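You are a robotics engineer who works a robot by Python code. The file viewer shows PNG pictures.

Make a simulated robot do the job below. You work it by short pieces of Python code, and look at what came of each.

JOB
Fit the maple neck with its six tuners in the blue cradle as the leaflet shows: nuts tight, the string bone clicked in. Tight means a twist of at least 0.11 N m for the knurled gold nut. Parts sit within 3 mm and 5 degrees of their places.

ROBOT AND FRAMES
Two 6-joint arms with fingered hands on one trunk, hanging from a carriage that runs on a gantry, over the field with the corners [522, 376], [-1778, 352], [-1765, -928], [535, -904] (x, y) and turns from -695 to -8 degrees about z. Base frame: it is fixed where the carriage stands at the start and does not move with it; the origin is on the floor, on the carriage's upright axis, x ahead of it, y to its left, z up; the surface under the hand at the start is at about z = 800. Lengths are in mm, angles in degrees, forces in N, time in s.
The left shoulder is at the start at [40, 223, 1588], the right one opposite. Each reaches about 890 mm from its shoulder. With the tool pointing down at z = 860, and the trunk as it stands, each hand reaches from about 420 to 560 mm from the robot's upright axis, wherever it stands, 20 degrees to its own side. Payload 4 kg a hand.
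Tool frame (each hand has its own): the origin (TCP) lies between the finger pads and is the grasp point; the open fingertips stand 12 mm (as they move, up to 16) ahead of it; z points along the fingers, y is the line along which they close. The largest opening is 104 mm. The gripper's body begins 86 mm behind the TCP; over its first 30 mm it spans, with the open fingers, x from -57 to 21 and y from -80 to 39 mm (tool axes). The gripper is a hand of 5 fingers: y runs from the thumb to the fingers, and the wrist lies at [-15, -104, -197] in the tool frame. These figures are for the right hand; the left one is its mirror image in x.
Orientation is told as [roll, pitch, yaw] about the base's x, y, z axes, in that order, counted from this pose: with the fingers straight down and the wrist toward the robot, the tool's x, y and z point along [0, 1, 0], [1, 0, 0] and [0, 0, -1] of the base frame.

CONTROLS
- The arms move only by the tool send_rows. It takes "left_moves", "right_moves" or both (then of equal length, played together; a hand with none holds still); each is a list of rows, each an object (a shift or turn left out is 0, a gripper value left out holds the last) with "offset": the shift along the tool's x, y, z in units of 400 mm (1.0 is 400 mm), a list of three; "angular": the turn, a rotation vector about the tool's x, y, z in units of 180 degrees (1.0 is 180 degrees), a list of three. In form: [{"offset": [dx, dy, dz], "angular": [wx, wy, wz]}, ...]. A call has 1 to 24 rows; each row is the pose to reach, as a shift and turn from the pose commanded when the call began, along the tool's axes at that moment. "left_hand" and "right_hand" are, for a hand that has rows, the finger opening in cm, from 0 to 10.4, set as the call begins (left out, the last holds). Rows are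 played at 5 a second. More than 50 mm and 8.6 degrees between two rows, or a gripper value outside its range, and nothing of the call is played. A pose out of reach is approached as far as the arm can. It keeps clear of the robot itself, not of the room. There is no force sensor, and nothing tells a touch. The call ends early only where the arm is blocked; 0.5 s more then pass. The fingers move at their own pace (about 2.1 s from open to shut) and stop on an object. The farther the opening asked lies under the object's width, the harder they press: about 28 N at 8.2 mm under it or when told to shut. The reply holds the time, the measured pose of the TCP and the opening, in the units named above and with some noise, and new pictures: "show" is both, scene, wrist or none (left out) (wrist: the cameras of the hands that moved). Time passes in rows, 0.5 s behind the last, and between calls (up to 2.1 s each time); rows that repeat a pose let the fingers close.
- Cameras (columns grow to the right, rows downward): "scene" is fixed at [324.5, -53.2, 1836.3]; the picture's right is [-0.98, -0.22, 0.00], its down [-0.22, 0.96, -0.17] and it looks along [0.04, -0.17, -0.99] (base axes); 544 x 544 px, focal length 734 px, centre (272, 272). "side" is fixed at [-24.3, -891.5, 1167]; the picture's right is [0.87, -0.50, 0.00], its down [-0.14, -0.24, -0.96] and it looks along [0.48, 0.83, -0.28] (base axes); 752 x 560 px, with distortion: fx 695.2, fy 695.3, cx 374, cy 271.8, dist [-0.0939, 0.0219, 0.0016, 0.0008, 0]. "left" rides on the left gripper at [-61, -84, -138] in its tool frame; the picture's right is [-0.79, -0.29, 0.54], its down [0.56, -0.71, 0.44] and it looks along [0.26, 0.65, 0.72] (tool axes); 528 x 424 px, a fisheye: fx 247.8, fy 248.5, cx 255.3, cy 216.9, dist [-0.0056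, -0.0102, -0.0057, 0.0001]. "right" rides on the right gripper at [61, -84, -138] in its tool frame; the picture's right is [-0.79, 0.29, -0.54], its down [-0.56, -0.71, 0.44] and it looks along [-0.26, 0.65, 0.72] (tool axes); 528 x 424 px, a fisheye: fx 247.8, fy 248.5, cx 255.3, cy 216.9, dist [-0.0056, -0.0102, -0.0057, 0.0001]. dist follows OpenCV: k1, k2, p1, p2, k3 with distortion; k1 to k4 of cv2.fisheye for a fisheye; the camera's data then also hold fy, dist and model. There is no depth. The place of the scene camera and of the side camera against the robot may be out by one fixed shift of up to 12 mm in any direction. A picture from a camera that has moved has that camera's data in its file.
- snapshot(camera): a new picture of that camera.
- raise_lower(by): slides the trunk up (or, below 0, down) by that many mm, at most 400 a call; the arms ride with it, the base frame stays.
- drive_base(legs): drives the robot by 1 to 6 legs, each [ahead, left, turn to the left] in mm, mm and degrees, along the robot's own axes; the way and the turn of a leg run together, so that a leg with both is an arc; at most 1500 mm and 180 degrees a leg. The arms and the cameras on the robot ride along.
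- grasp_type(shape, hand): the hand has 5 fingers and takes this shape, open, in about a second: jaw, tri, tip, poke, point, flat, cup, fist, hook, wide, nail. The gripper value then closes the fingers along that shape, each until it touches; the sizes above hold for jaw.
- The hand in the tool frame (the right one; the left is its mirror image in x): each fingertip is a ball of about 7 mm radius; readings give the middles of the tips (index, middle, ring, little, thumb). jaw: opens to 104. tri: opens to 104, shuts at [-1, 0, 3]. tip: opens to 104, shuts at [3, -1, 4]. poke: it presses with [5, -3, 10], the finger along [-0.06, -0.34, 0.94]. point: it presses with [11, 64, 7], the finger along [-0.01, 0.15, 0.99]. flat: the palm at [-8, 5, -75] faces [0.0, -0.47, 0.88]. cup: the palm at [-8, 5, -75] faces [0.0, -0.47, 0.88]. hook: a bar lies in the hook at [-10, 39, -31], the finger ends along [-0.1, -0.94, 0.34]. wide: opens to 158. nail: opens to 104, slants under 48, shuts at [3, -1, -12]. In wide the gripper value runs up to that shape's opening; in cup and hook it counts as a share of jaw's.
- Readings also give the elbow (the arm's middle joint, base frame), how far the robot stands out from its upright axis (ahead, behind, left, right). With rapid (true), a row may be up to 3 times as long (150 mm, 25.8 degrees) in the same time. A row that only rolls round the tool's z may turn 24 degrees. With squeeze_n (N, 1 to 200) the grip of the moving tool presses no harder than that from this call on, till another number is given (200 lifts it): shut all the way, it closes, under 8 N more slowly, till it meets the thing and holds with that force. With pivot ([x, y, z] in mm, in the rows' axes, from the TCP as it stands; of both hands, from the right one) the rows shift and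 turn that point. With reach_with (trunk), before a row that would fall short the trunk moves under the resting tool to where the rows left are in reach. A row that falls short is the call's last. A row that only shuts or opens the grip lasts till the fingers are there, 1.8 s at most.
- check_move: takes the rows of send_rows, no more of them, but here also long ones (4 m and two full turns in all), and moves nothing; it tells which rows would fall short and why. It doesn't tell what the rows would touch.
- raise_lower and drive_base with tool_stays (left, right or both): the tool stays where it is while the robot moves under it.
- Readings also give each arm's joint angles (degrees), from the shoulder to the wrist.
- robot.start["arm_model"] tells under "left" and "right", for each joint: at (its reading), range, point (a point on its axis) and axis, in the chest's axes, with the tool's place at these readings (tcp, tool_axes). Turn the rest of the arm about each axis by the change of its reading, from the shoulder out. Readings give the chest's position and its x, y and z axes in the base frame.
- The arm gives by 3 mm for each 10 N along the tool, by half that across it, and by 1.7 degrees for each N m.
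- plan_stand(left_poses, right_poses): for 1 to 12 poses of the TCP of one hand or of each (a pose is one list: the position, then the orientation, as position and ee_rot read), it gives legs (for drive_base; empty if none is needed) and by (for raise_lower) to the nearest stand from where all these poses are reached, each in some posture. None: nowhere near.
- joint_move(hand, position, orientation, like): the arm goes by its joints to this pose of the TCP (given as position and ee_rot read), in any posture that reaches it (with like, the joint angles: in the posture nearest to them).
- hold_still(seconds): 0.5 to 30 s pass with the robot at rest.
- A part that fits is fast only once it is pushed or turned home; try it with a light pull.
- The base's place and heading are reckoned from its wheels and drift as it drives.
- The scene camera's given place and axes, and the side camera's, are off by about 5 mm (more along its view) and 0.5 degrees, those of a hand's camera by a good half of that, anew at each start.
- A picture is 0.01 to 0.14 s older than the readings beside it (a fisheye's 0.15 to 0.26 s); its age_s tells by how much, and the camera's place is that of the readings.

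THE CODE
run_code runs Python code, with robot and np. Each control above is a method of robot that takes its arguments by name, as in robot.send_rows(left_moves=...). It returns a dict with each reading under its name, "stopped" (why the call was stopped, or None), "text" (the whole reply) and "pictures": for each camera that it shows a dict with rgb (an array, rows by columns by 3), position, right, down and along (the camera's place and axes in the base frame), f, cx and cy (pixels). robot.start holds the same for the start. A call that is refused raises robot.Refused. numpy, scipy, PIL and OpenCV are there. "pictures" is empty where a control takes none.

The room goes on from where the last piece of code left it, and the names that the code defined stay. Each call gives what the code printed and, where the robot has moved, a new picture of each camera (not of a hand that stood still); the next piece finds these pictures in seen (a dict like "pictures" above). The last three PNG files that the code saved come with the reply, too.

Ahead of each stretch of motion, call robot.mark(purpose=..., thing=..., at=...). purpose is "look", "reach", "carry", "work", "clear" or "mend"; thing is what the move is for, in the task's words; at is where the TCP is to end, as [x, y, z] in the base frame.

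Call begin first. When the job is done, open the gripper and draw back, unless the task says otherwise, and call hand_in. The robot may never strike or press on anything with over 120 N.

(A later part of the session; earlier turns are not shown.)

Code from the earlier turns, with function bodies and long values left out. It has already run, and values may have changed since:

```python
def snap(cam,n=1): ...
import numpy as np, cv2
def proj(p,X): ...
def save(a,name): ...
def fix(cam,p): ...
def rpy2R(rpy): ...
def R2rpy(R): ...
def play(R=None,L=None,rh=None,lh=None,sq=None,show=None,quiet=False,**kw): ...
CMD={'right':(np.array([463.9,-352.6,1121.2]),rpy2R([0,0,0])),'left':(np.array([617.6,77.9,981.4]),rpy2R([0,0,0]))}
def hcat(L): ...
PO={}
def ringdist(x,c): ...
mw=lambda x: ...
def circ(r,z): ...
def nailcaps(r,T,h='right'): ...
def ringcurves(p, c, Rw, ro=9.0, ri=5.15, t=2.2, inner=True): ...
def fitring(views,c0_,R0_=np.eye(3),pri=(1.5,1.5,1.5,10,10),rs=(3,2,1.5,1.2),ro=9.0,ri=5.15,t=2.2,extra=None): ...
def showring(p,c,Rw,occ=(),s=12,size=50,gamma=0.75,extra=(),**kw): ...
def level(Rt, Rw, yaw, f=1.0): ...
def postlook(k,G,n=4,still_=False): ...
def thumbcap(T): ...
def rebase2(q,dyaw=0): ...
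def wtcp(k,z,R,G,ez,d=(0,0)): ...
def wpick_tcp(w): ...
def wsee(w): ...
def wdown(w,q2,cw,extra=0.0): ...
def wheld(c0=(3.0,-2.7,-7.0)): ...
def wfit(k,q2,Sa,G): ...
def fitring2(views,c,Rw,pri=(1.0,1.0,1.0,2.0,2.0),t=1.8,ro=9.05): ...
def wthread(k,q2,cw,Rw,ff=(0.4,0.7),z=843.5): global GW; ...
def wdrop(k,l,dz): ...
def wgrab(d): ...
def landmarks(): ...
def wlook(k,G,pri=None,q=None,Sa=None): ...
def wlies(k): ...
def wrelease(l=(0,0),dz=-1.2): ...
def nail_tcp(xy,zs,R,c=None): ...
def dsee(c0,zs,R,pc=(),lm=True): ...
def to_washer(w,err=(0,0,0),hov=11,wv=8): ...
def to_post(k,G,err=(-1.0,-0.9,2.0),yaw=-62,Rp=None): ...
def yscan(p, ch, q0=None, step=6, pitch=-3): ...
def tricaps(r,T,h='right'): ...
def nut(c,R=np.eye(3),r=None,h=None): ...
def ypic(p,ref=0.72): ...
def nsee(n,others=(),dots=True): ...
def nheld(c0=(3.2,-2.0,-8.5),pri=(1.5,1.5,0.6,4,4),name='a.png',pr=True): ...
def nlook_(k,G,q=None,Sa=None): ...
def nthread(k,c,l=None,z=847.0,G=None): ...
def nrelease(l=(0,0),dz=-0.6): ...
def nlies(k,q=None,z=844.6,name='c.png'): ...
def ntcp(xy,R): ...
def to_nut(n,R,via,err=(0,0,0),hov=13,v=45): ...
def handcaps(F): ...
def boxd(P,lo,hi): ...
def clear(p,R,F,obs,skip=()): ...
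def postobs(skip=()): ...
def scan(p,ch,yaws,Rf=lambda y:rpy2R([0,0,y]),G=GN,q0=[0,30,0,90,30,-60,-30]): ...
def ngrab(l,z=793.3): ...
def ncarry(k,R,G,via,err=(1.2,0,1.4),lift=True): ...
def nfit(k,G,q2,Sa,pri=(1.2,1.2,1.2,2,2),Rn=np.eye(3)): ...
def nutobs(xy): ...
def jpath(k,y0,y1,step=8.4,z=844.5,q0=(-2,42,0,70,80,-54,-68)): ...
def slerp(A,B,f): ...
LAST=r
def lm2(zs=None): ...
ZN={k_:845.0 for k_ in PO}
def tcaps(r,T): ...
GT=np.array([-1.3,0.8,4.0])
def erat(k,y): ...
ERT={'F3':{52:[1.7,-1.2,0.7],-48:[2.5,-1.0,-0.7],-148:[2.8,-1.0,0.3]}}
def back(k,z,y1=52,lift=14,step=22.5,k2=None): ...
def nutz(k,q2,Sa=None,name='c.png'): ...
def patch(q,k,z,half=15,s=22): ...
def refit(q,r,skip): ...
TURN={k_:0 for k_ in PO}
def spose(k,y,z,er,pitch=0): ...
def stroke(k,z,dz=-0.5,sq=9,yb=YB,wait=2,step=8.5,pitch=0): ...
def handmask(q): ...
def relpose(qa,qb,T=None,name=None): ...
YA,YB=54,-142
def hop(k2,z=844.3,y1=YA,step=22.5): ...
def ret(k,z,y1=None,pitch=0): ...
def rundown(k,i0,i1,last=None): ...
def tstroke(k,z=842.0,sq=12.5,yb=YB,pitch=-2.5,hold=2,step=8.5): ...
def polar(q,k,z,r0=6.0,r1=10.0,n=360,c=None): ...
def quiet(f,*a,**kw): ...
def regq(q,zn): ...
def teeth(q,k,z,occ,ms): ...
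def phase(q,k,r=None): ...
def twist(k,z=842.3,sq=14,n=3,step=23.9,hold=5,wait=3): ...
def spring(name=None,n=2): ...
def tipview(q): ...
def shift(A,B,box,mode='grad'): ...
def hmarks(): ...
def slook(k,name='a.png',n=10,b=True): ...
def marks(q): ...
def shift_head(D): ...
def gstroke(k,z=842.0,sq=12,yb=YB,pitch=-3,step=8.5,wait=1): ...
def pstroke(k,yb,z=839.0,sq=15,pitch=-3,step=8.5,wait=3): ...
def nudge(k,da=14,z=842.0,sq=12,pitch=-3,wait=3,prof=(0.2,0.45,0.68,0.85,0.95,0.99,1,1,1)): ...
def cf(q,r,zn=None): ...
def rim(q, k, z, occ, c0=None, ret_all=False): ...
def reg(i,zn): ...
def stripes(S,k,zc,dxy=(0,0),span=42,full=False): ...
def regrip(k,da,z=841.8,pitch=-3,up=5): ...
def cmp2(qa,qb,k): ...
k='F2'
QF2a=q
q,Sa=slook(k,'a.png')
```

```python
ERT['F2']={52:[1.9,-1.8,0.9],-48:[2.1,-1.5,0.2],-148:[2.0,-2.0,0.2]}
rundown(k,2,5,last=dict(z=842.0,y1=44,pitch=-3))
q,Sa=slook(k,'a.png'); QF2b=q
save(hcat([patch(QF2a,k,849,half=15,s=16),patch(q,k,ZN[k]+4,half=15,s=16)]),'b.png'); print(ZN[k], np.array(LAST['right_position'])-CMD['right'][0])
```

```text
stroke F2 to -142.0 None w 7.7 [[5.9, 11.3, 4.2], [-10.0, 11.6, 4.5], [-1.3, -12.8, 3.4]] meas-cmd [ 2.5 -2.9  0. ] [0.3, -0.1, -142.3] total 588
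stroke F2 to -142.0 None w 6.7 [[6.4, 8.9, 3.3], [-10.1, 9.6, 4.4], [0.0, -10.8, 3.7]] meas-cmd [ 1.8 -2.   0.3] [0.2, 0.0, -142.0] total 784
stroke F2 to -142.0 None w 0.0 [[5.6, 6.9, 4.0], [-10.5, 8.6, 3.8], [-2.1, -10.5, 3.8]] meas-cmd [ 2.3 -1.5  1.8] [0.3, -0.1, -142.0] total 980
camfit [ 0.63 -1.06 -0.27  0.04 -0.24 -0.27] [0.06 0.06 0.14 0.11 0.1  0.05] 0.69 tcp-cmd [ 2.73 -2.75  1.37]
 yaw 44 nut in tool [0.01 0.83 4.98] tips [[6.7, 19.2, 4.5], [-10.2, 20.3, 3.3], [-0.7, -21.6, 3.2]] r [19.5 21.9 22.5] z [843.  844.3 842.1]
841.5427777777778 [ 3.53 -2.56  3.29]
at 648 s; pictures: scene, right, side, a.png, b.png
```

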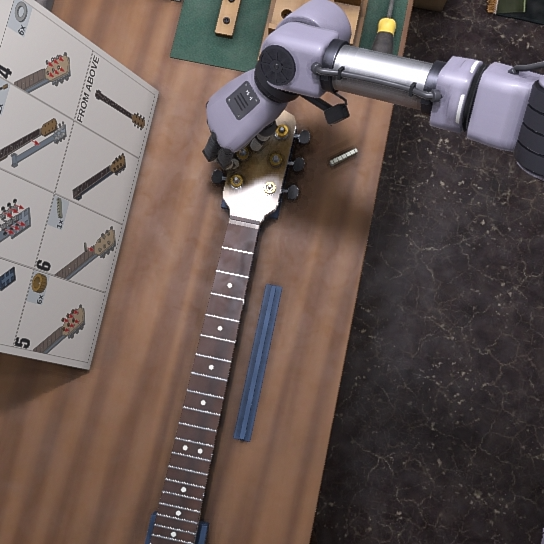

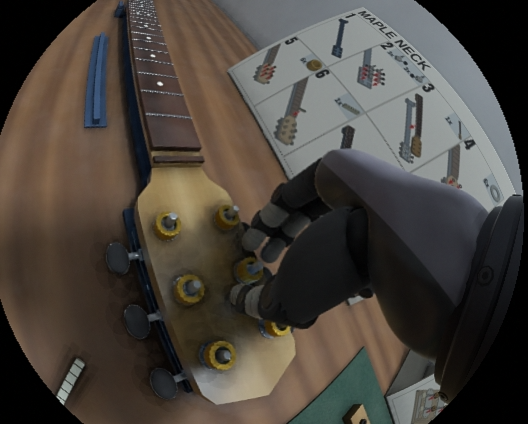

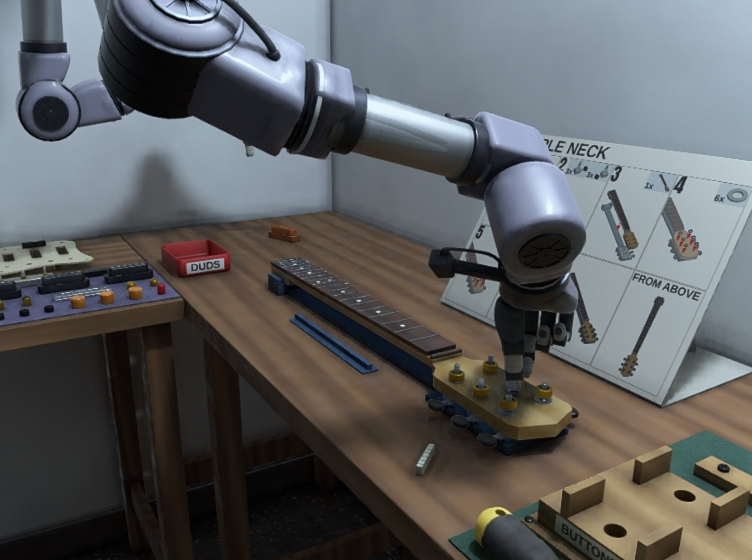

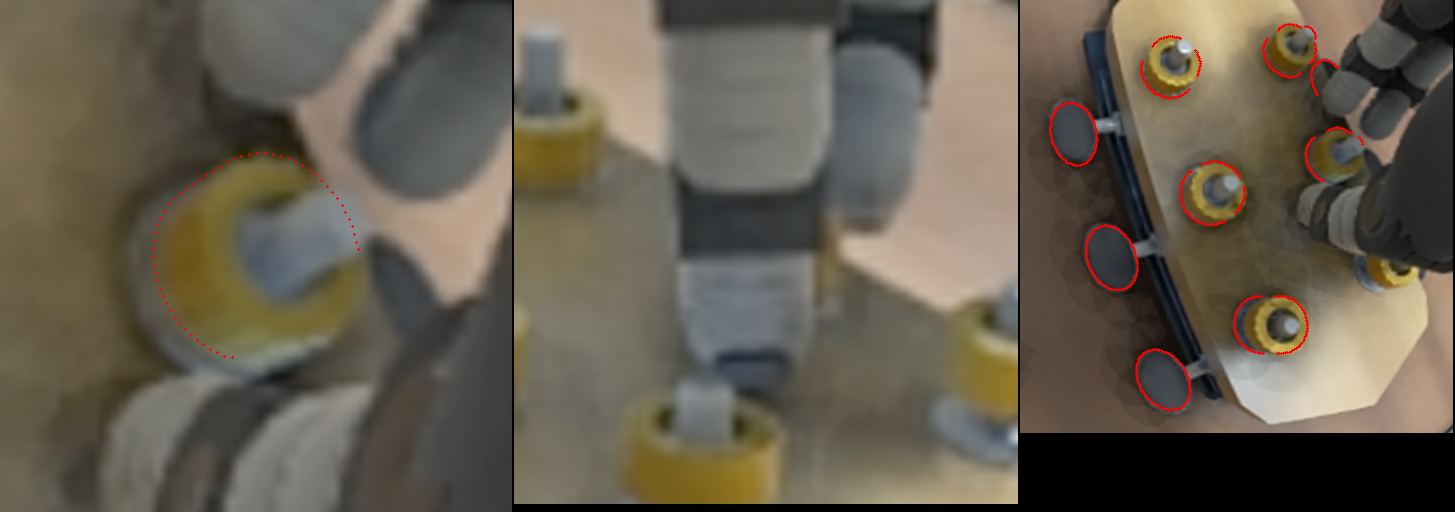

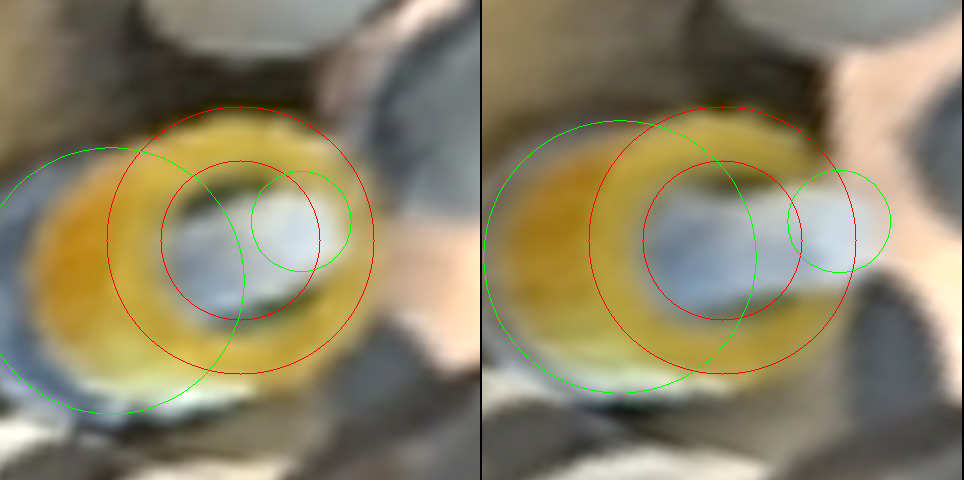

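```python
ERT['F2']={52:[2.4,-2.4,1.1],-48:[2.1,-1.5,0.4],-148:[2.0,-1.8,0.4]}
r=tstroke(k,841.9,sq=12.5,pitch=-2.7,yb=-100)
ZN[k]=841.0
q,Sa=slook(k,'a.png'); QF2c=q
```

```text
tighten F2 to -100.0 None w 0.0 [[5.9, 3.9, 4.0], [-9.4, 10.3, 5.4], [-3.4, -6.6, 1.5]] meas-cmd [ 5.7 -2.4  6.7] [0.9, -2.9, -100.3] total 1124
camfit [ 1.28 -0.52  2.02 -0.01  0.05 -0.41] [0.13 0.13 0.25 0.12 0.13 0.08] 0.7 tcp-cmd [ 5.4  -2.22  6.36]
 yaw -101 nut in tool [-4.78  0.52 10.82] tips [[5.9, 3.9, 4.0], [-9.4, 10.3, 5.4], [-3.4, -6.6, 1.5]] r [11.  10.6  7.7] z [848.1 846.9 850. ]
at 655 s; pictures: scene, right, side, a.png
```

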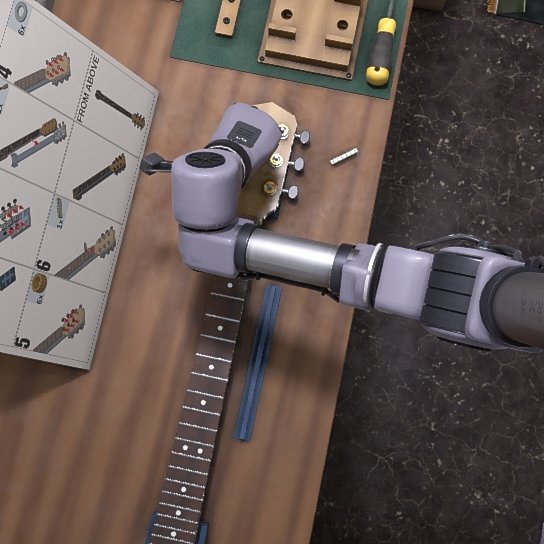

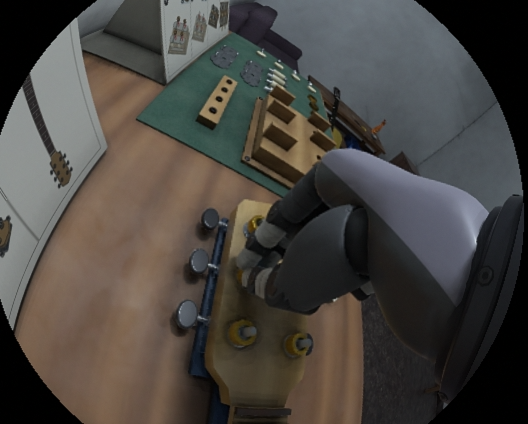

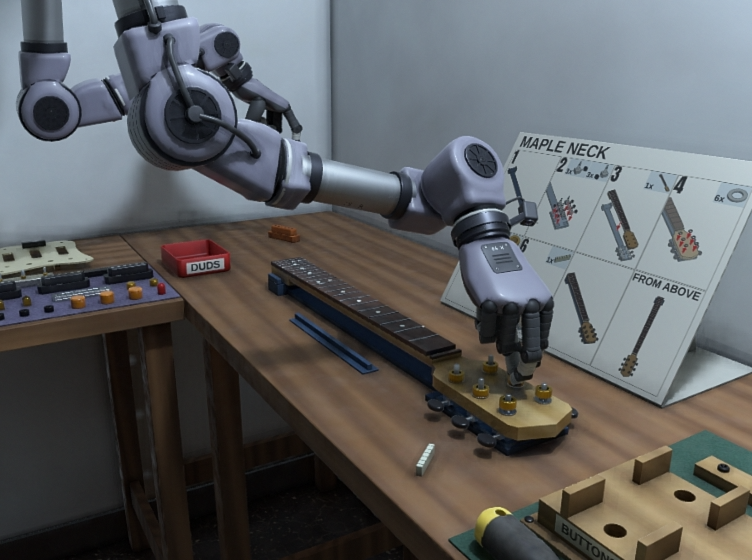

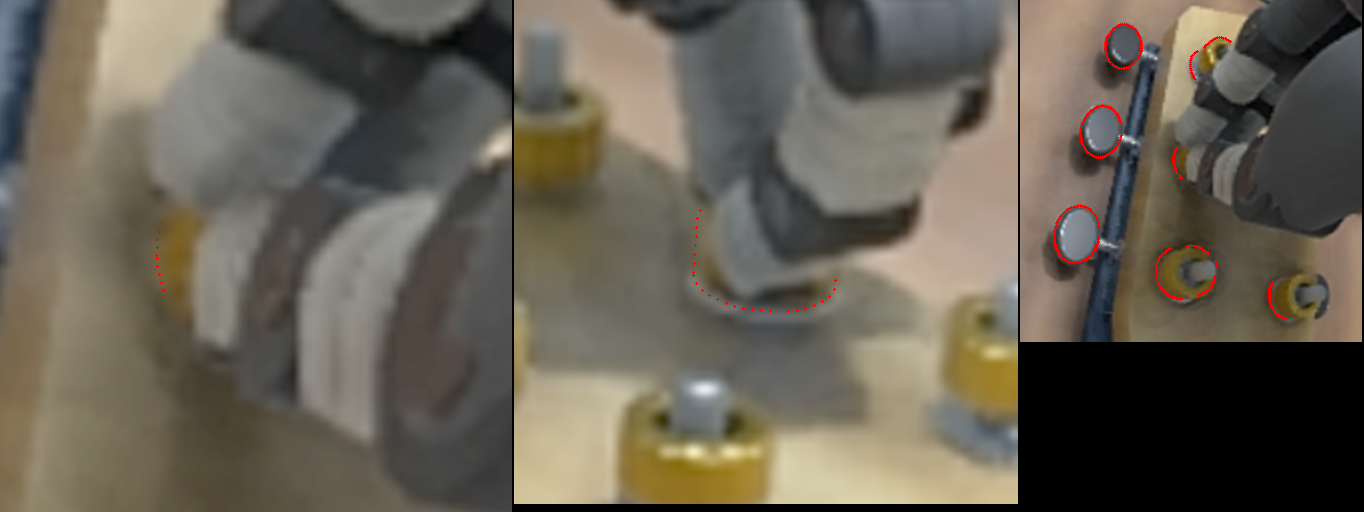

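```python
def snug(k,z=841.2,sq=18,n=4,step=23.5,pitch=-2.7,wait=2):
    p0,R=CMD['right']; ya=R2rpy(R)[2]
    ys=[ya-0.5*(i+1) for i in range(wait)]; ys+=[ys[-1]-step*i for i in range(1,n+1)]
    P=[spose(k,y,z,erat(k,y),pitch) for y in ys]
    r=play(R=P,rh=0,sq=sq,quiet=True,rapid=True); TURN[k]+=ya-ys[-1]; F=np.array(r['right_fingertips'])
    print('snug',k,'to %.1f'%ys[-1],r['stopped'],'w',r['right_gripper_width'],F[[0,1,4]].tolist(),'meas-cmd',(np.array(r['right_position'])-CMD['right'][0]).round(1),r['right_ee_rot'],r['clock']); return r
import dis
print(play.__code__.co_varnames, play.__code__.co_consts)
S0=fix('side',snap('side',8)); C0=fix('scene',snap('scene',8))
r=regrip(k,48,z=841.4,pitch=-2.7,up=5)
print(r['right_ee_rot'],np.array(r['right_position'])-CMD['right'][0],r['right_gripper_width'])
q,Sa=slook(k,'a.png'); QF2d=q
```

```text
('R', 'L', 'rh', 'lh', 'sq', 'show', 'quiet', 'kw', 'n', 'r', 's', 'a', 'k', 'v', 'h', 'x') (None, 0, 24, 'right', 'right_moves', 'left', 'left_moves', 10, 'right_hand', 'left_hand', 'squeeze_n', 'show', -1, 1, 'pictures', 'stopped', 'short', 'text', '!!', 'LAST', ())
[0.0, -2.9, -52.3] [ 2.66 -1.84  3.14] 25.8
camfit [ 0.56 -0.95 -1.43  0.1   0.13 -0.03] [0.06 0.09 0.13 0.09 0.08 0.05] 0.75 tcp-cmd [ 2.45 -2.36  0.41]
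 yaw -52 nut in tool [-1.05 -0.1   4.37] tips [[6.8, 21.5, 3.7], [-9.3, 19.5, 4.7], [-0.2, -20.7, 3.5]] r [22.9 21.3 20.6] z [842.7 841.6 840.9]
at 658 s; pictures: scene, right, side, a.png
```

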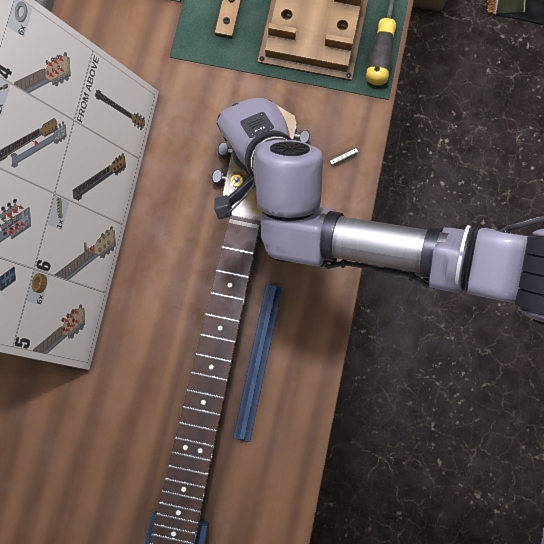

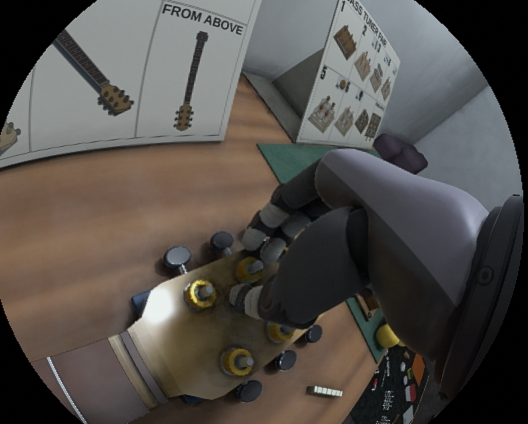

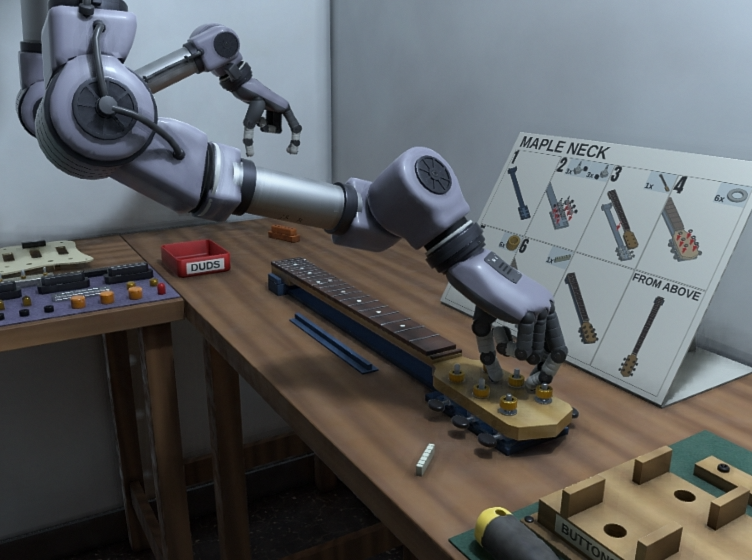

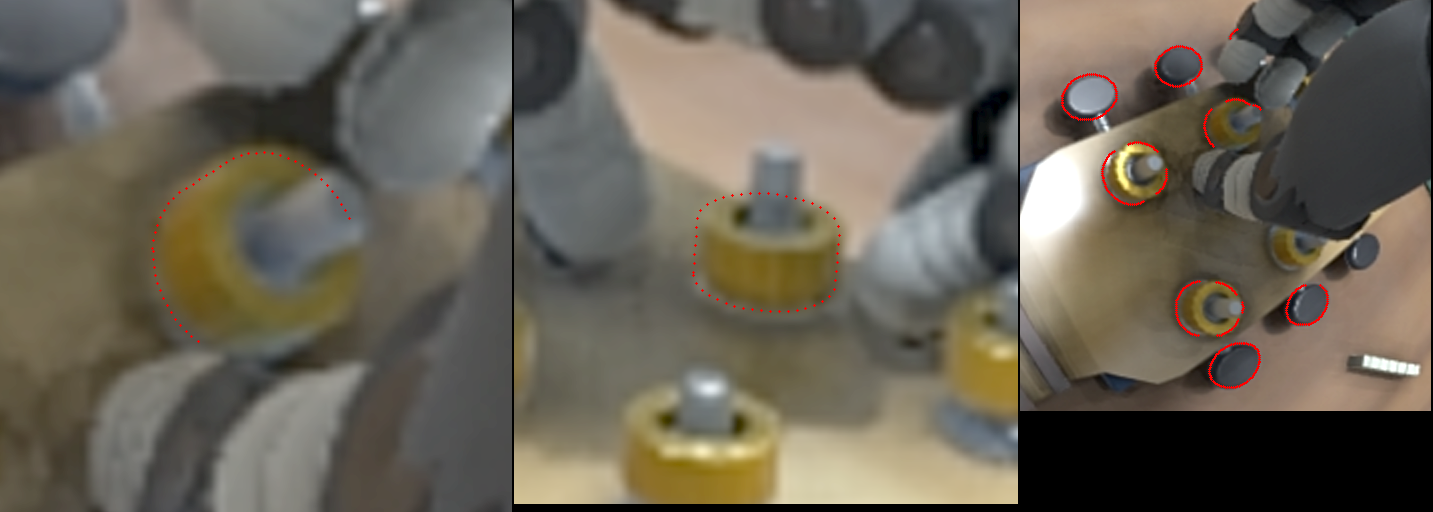

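```python
def ph(q,ks):
    for kk in ks:
        a=rim(q,kk,844.8 if ZN[kk]<842 else ZN[kk]+3.8,tcaps(q['rd'],q['T'])); print('  ',kk,'phase %.1f amp %.2f sd %.1f'%a[:3],a[3].round(2))
ph(QF2d,['F2','F3','N3']); ph(QF2b,['N1','N2','N3'])
SF2=Sa
ERT['F2']={52:[2.4,-2.4,1.1],-48:[2.3,-1.9,0.5],-148:[2.0,-1.8,0.5]}
r=snug(k,z=841.2,sq=18,n=5,step=18)
q,Sa=slook(k,'a.png'); QF2e=q
S1=fix('side',snap('side',8))
u=proj(S1,np.array([[420,-440,830.]]))[0].astype(int); print(u,shift(S0,S1,(u[0]-35,u[1]-8,u[0]+35,u[1]+22)))
```

```text
F2 phase 6.4 amp 0.03 sd 5.5 [1.21 0.27]
   F3 phase 8.8 amp 0.12 sd 0.8 [-0.48 -0.38]
   N3 phase 18.3 amp 0.15 sd 0.3 [ 0.13 -0.48]
   N1 phase 1.9 amp 0.14 sd 0.4 [ 0.2  -0.23]
   N2 phase 19.2 amp 0.20 sd 0.4 [-0.01 -0.56]
   N3 phase 17.2 amp 0.17 sd 0.4 [-0.16 -0.27]
snug F2 to -143.0 None w 0.0 [[5.2, -4.1, 2.0], [-10.0, 11.4, 6.4], [-0.2, -3.5, 1.0]] meas-cmd [ 5.3 -3.9  3. ] [0.4, -2.5, -143.3] 661.9
camfit [ 2.17 -0.42  0.68 -0.15 -0.03 -0.18] [0.14 0.08 0.21 0.13 0.13 0.08] 0.67 tcp-cmd [ 6.42 -2.84  2.61]
 yaw -143 nut in tool [-4.8   3.61  6.41] tips [[5.2, -4.1, 2.0], [-10.0, 11.4, 6.4], [-0.2, -3.5, 1.0]] r [12.7  9.4  8.7] z [845.1 841.3 846.1]
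[537 419] (array([0.04, 0.13]), np.float32(0.98))
at 662 s; pictures: scene, right, side, a.png
```

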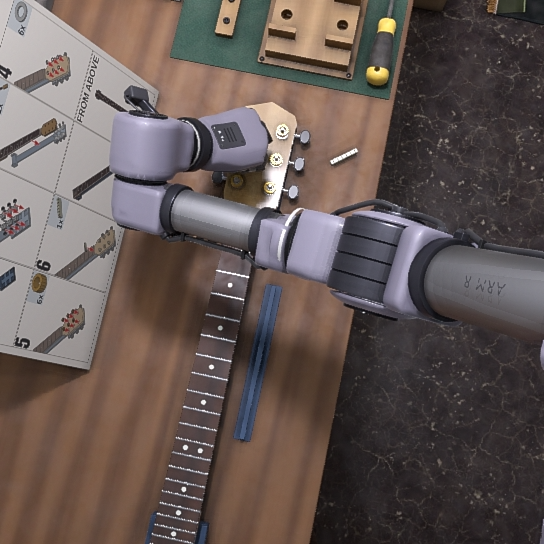

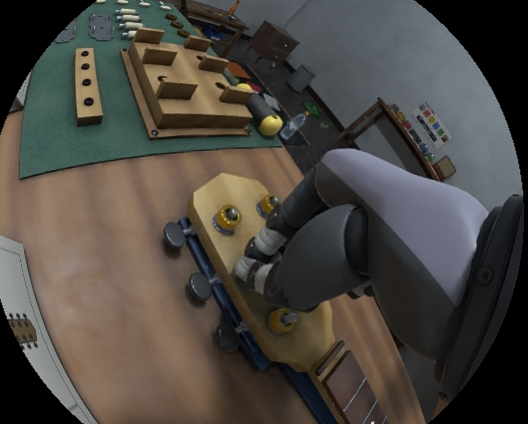

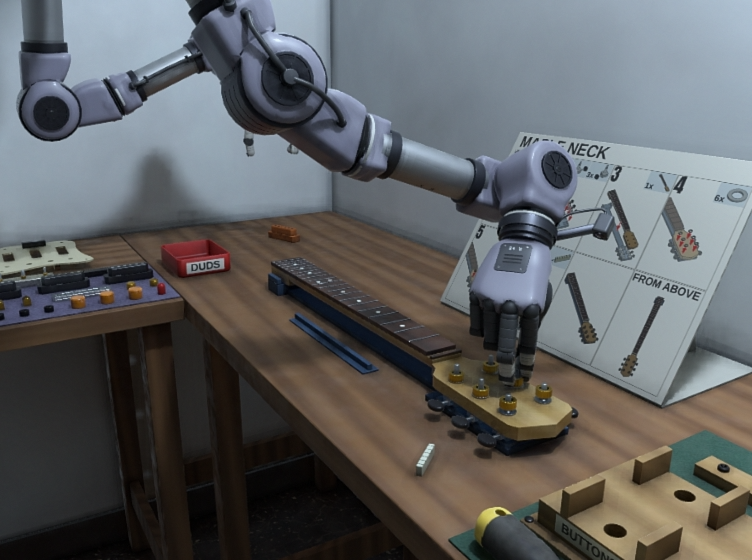

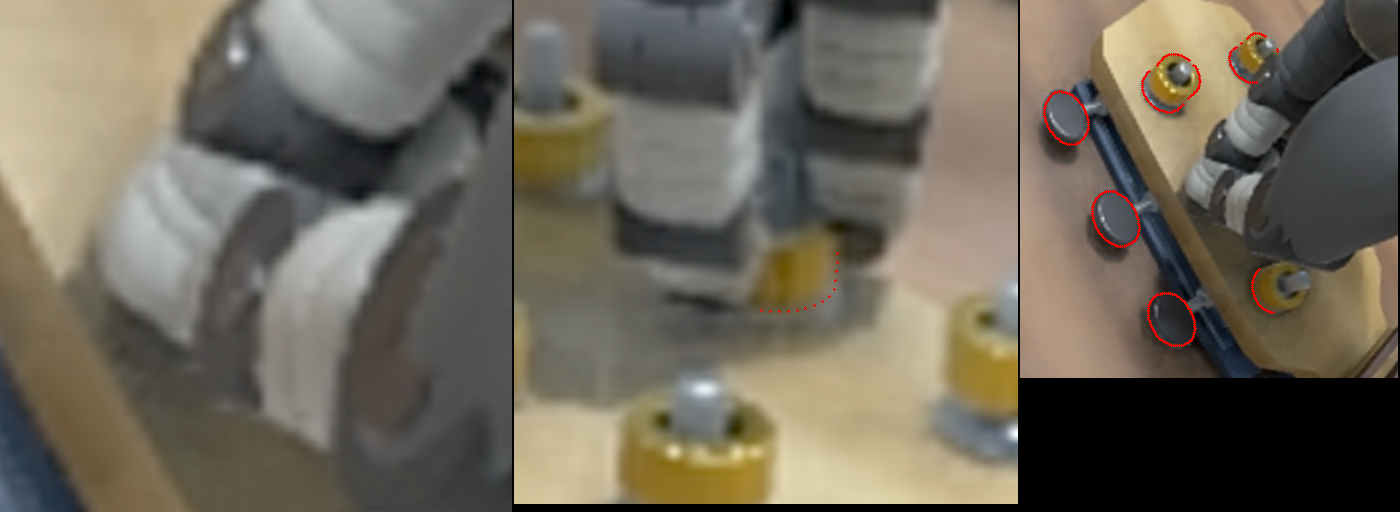

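```python
def hop(k2,z=844.3,y1=YA,step=22.5,pitch=0,wait=True):
    p0,R=CMD['right']; _,pit,y0=R2rpy(R); pe,Re=spose(k2,y1,z,erat(k2,y1),pitch); c=np.r_[PO[k2],869.5]-erat(k2,-48)*[1,1,0]; up=np.r_[p0[:2],868]
    robot.mark(purpose='reach',thing='knurled gold nut',at=(pe+erat(k2,y1)).tolist())
    P=[(p0,R)]*int(wait)+[(p0+(up-p0)*0.3,rpy2R([0,pit*0.7,y0+1])),(p0+(up-p0)*0.8,rpy2R([0,pit*0.2,y0+8.8])),(up+(c-up)*0.2,rpy2R([0,0,y0+17])),(up+(c-up)*0.65,rpy2R([0,0,y0+25.4])),(c,rpy2R([0,0,y0+33.8]))]
    ya,yb=y0+33.8,y1-20; n=int(np.ceil((yb-ya)/step))
    P+=[(c,rpy2R([0,0,ya+(yb-ya)*i/n])) for i in range(1,n+1)]
    P+=[(c+(pe-c)*[0.5,0.5,0.22],rpy2R([0,pitch*0.3,y1-11.6])),(c+(pe-c)*[0.9,0.9,0.6],rpy2R([0,pitch*0.7,y1-3.6])),(c+(pe-c)*[1,1,0.92],rpy2R([0,pitch,y1-0.4])),(pe,Re)]
    r=play(R=P,rh=26,quiet=True); assert r['stopped'] is None and abs(r['right_ee_rot'][2]-y1)<2,r['text']; return r
k='F1'; ERT['F1']={52:[2.2,-2.0,0.3],-48:[2.2,-1.6,0.2],-148:[2.1,-1.8,0.2]}
r=hop(k,z=844.3,y1=YA); print(np.array(r['right_position'])-CMD['right'][0],r['right_ee_rot'])
q,Sa=slook(k,'a.png'); QF1a=q; ph(q,['N1','N2','N3','F2'])
```

```text
[ 4.17 -2.24  0.6 ] [-0.2, -0.1, 53.8]
camfit [-0.28 -0.85 -0.31  0.12 -0.41 -0.41] [0.07 0.07 0.16 0.09 0.08 0.05] 0.75 tcp-cmd [ 2.43 -2.61  0.06]
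 yaw 53 nut in tool [-0.72  1.14  3.07] tips [[6.9, 21.3, 4.1], [-10.1, 21.3, 4.1], [0.0, -20.3, 2.7]] r [21.6 22.2 21.5] z [844.1 844.2 845.2]
   N1 phase 1.5 amp 0.15 sd 0.4 [-0.01 -0.27]
   N2 phase 0.9 amp 0.14 sd 0.6 [-0.03 -0.73]
   N3 phase 18.1 amp 0.22 sd 0.7 [-0.28 -0.66]
   F2 phase 6.9 amp 0.07 sd 1.8 [ 0.38 -0.08]
at 666 s; pictures: scene, right, side, a.png
```

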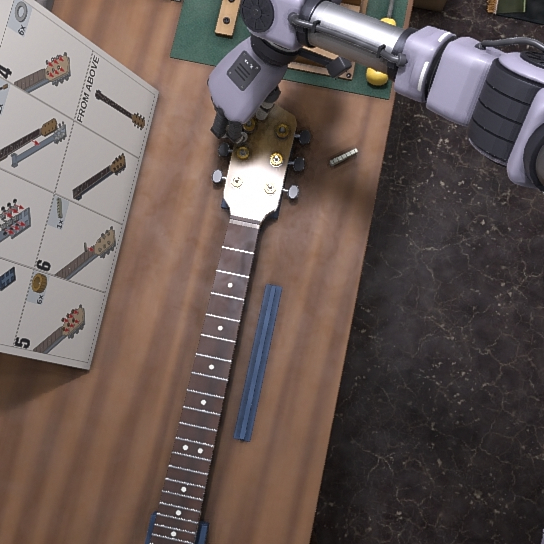

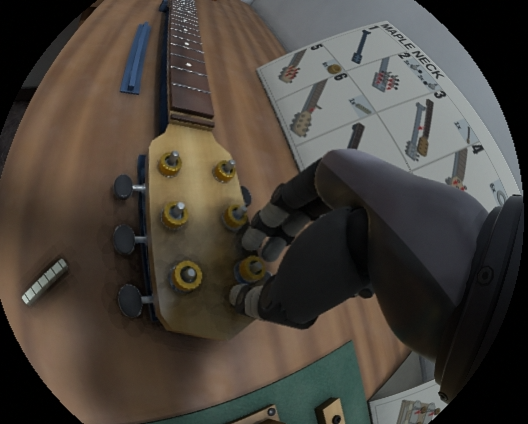

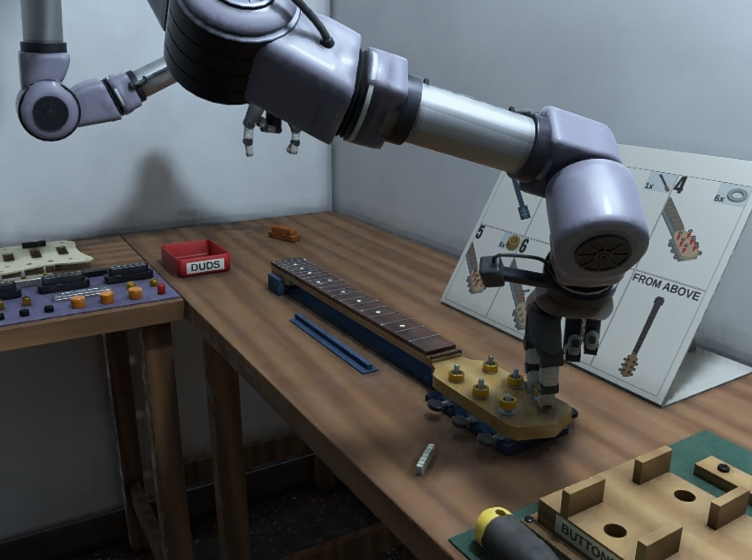

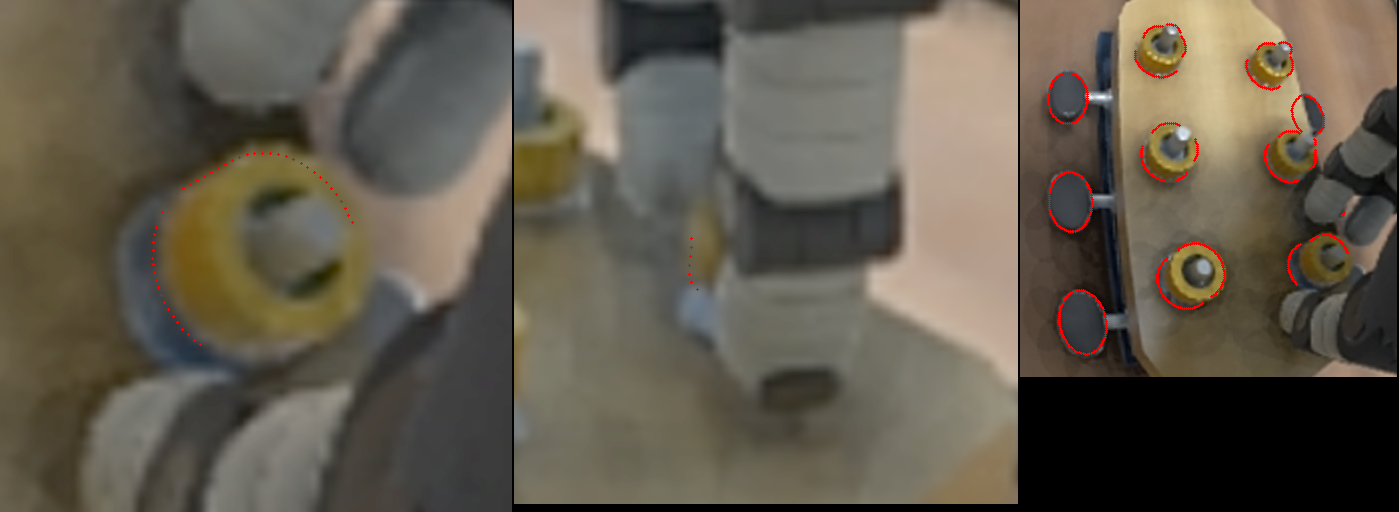

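```python
robot.mark(purpose='work',thing='knurled gold nut',at=[*PO[k],846.0])
rundown(k,0,2)
q,Sa=slook(k,'a.png')
save(hcat([patch(QF1a,k,849,half=15,s=16),patch(q,k,ZN[k]+4,half=15,s=16)]),'b.png'); print(ZN[k], np.array(LAST['right_position'])-CMD['right'][0])
```

```text
stroke F1 to -142.0 None w 9.0 [[6.3, 11.1, 4.3], [-9.8, 10.1, 3.4], [-0.3, -13.7, 2.8]] meas-cmd [ 2.8 -1.5  1.8] [0.5, 0.1, -142.1] total 196
stroke F1 to -142.0 None w 9.4 [[5.8, 10.0, 4.5], [-10.1, 10.2, 3.9], [-0.8, -13.1, 2.0]] meas-cmd [ 3.3 -1.2  1. ] [0.2, 0.0, -142.3] total 392
camfit [ 0.5  -0.69 -0.06  0.05 -0.32 -0.37] [0.07 0.07 0.17 0.09 0.08 0.05] 0.77 tcp-cmd [ 1.24 -2.38  1.01]
 yaw 54 nut in tool [-1.81  1.66  4.31] tips [[6.7, 21.1, 3.7], [-9.7, 19.9, 4.3], [0.0, -20.3, 3.4]] r [21.2 19.9 22. ] z [844.3 843.8 844.4]
843.6171111111111 [ 1.17 -2.24  2.4 ]
at 687 s; pictures: scene, side, a.png, b.png
```

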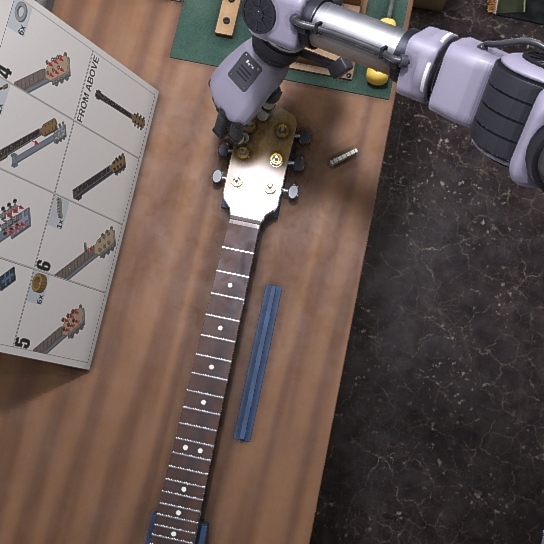

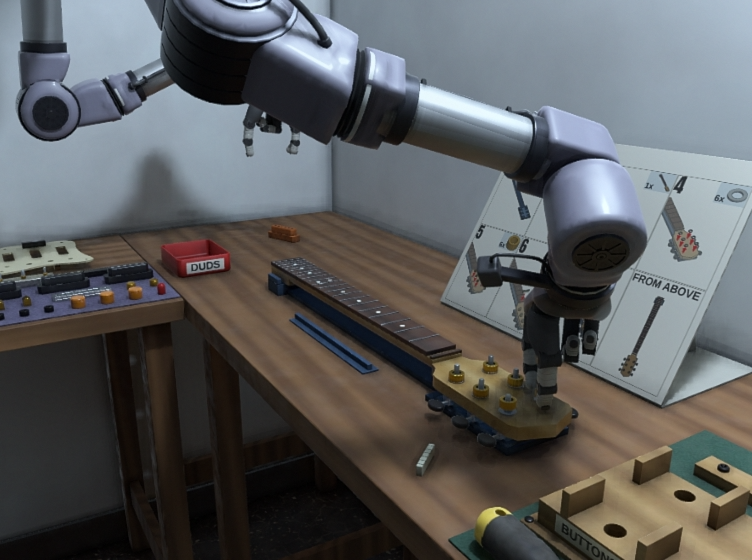

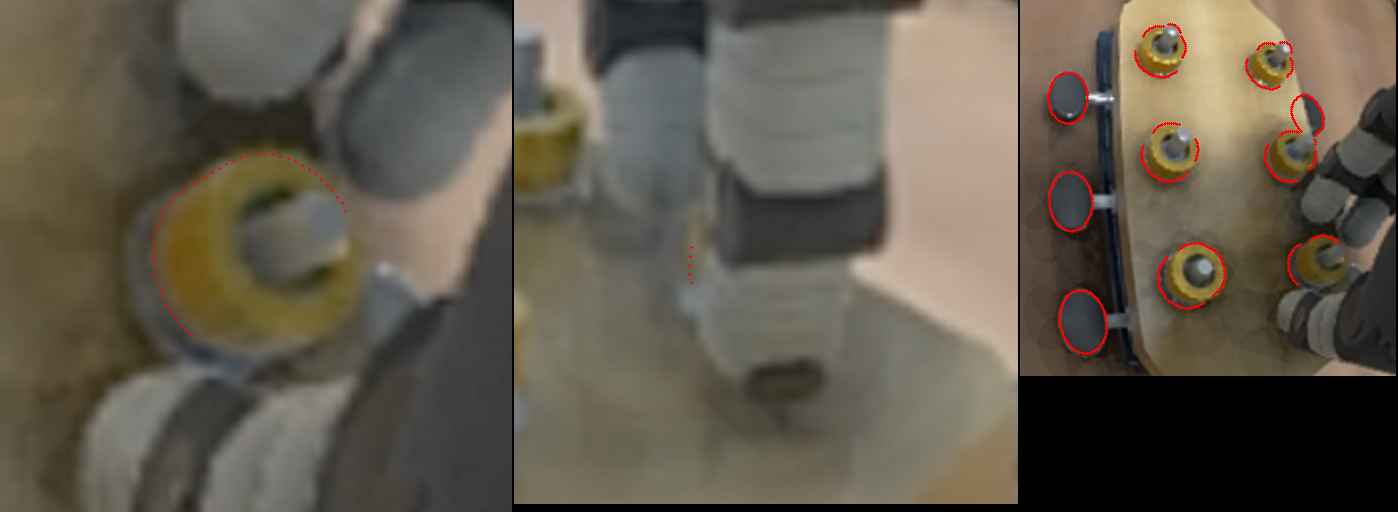

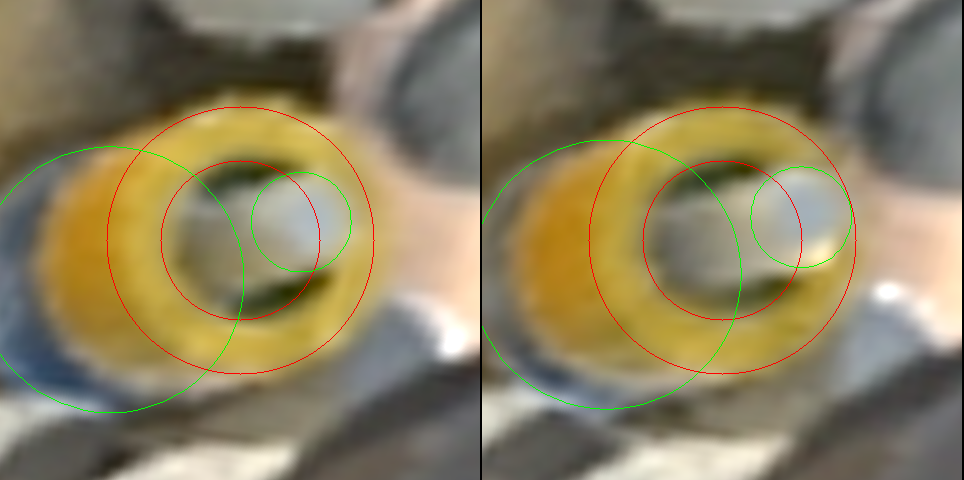

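```python
ERT['F1']={52:[1.9,-2.3,0.7],-48:[2.2,-1.6,0.4],-148:[2.2,-1.3,0.4]}
rundown(k,2,5,last=dict(z=842.0,y1=44,pitch=-2.7))
q,Sa=slook(k,'a.png'); QF1b=q
save(hcat([patch(QF1a,k,849,half=15,s=16),patch(q,k,ZN[k]+4,half=15,s=16)]),'b.png'); print(ZN[k], np.array(LAST['right_position'])-CMD['right'][0])
```

```text
stroke F1 to -142.0 None w 9.0 [[6.4, 9.7, 3.9], [-10.6, 11.2, 4.0], [1.1, -13.6, 2.7]] meas-cmd [ 3.4 -1.2  0.8] [0.3, -0.2, -142.2] total 588
stroke F1 to -142.0 None w 8.4 [[6.4, 9.3, 4.8], [-9.7, 10.1, 2.8], [-1.3, -14.4, 2.4]] meas-cmd [ 2.5 -2.5  1.6] [0.3, 0.1, -142.1] total 784
stroke F1 to -142.0 None w 7.6 [[6.1, 9.6, 3.8], [-11.0, 11.1, 2.2], [-1.0, -13.3, 2.5]] meas-cmd [ 2.7 -2.7  3. ] [0.0, -0.3, -142.3] total 980
camfit [ 0.48 -0.97 -0.81  0.02 -0.2  -0.34] [0.07 0.06 0.16 0.09 0.08 0.05] 0.73 tcp-cmd [ 2.86 -2.65  1.14]
 yaw 44 nut in tool [-0.34  0.37  4.9 ] tips [[6.9, 19.8, 3.5], [-10.4, 20.4, 3.8], [0.1, -20.7, 2.9]] r [20.7 22.3 21.1] z [843.8 843.6 842.5]
841.5427777777778 [ 3.88 -2.61  3.32]
at 720 s; pictures: scene, right, side, a.png, b.png
```

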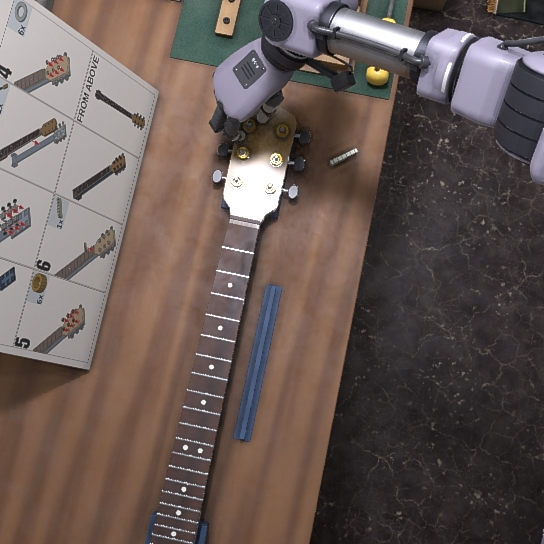

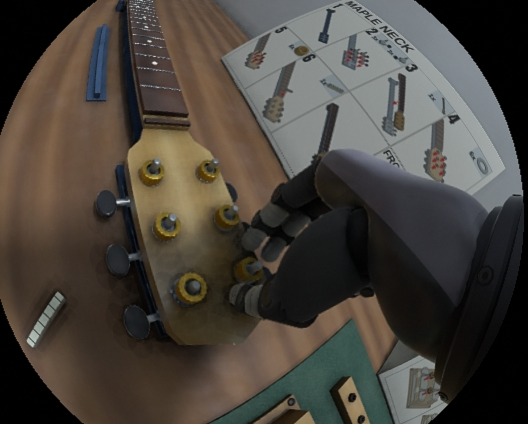

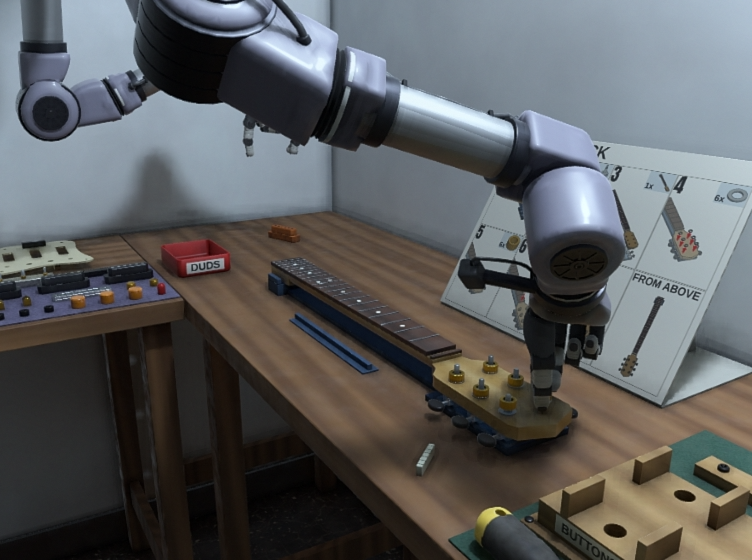

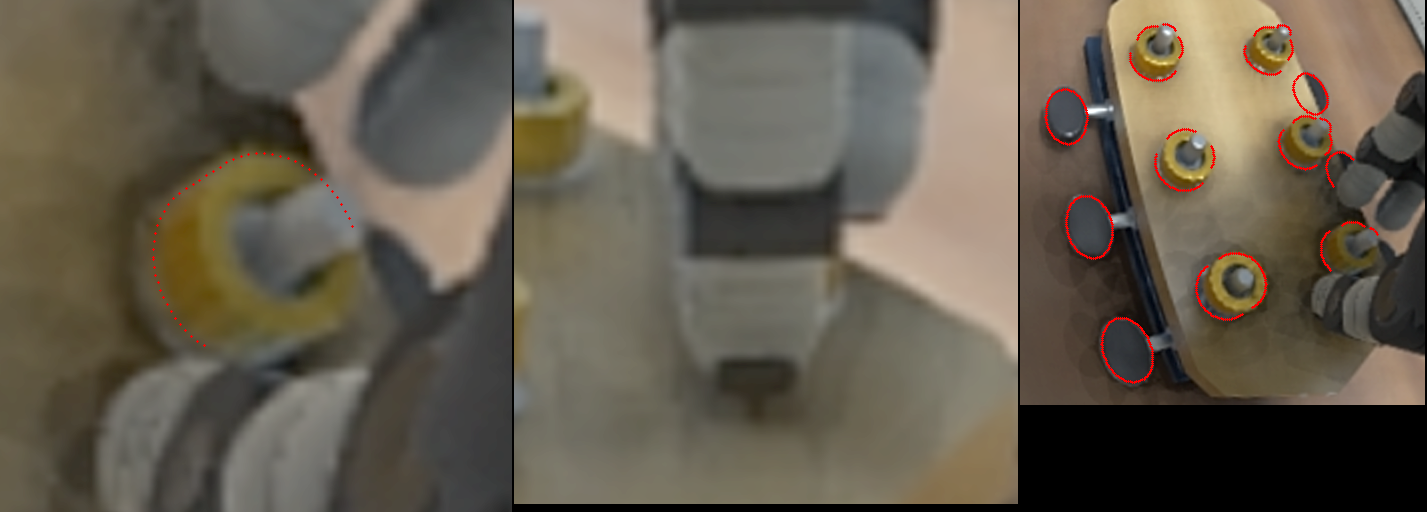

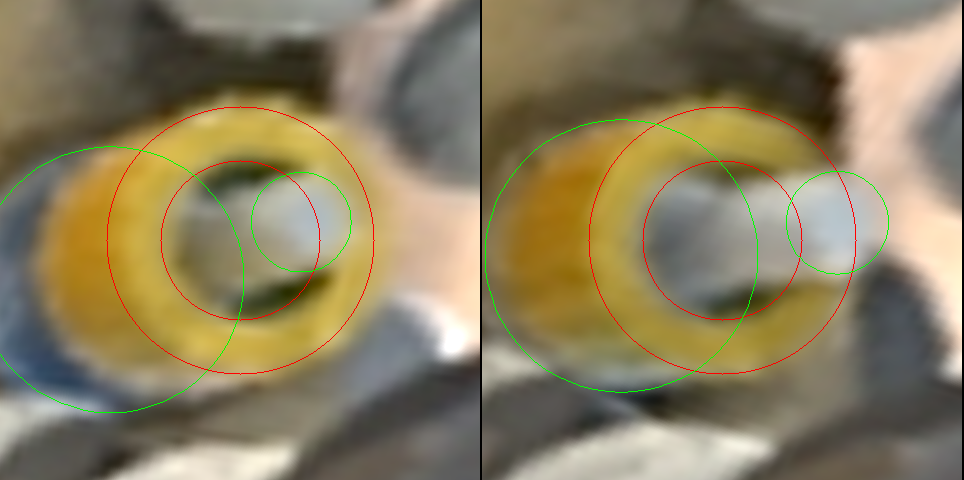

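```python
GT0=GT.copy(); GT[:]=[-0.2,0.8,4.0]
ERT['F1']={52:[2.6,-2.5,1.2],-48:[2.2,-1.6,0.7],-148:[2.2,-1.6,0.8]}
r=tstroke(k,841.9,sq=11,pitch=-2.7,yb=YB,hold=1)
ZN[k]=841.0
q,Sa=slook(k,'a.png'); QF1c=q
```

```text
tighten F1 to -142.0 None w 0.0 [[5.7, 7.0, 4.5], [-10.3, 4.6, 1.4], [-4.2, -3.0, 2.2]] meas-cmd [ 5.6 -1.6  6.4] [0.8, -2.7, -142.0] total 1166
camfit [-0.13 -0.12 -0.25  0.31  0.    0.36] [0.19 0.11 0.31 0.13 0.15 0.11] 0.74 tcp-cmd [ 4.04 -1.24  3.77]
 yaw -142 nut in tool [-1.1   2.3   7.93] tips [[5.7, 7.0, 4.5], [-10.3, 4.6, 1.4], [-4.2, -3.0, 2.2]] r [8.2 9.4 6.4] z [844.7 847.6 846.5]
at 728 s; pictures: scene, right, side, a.png
```

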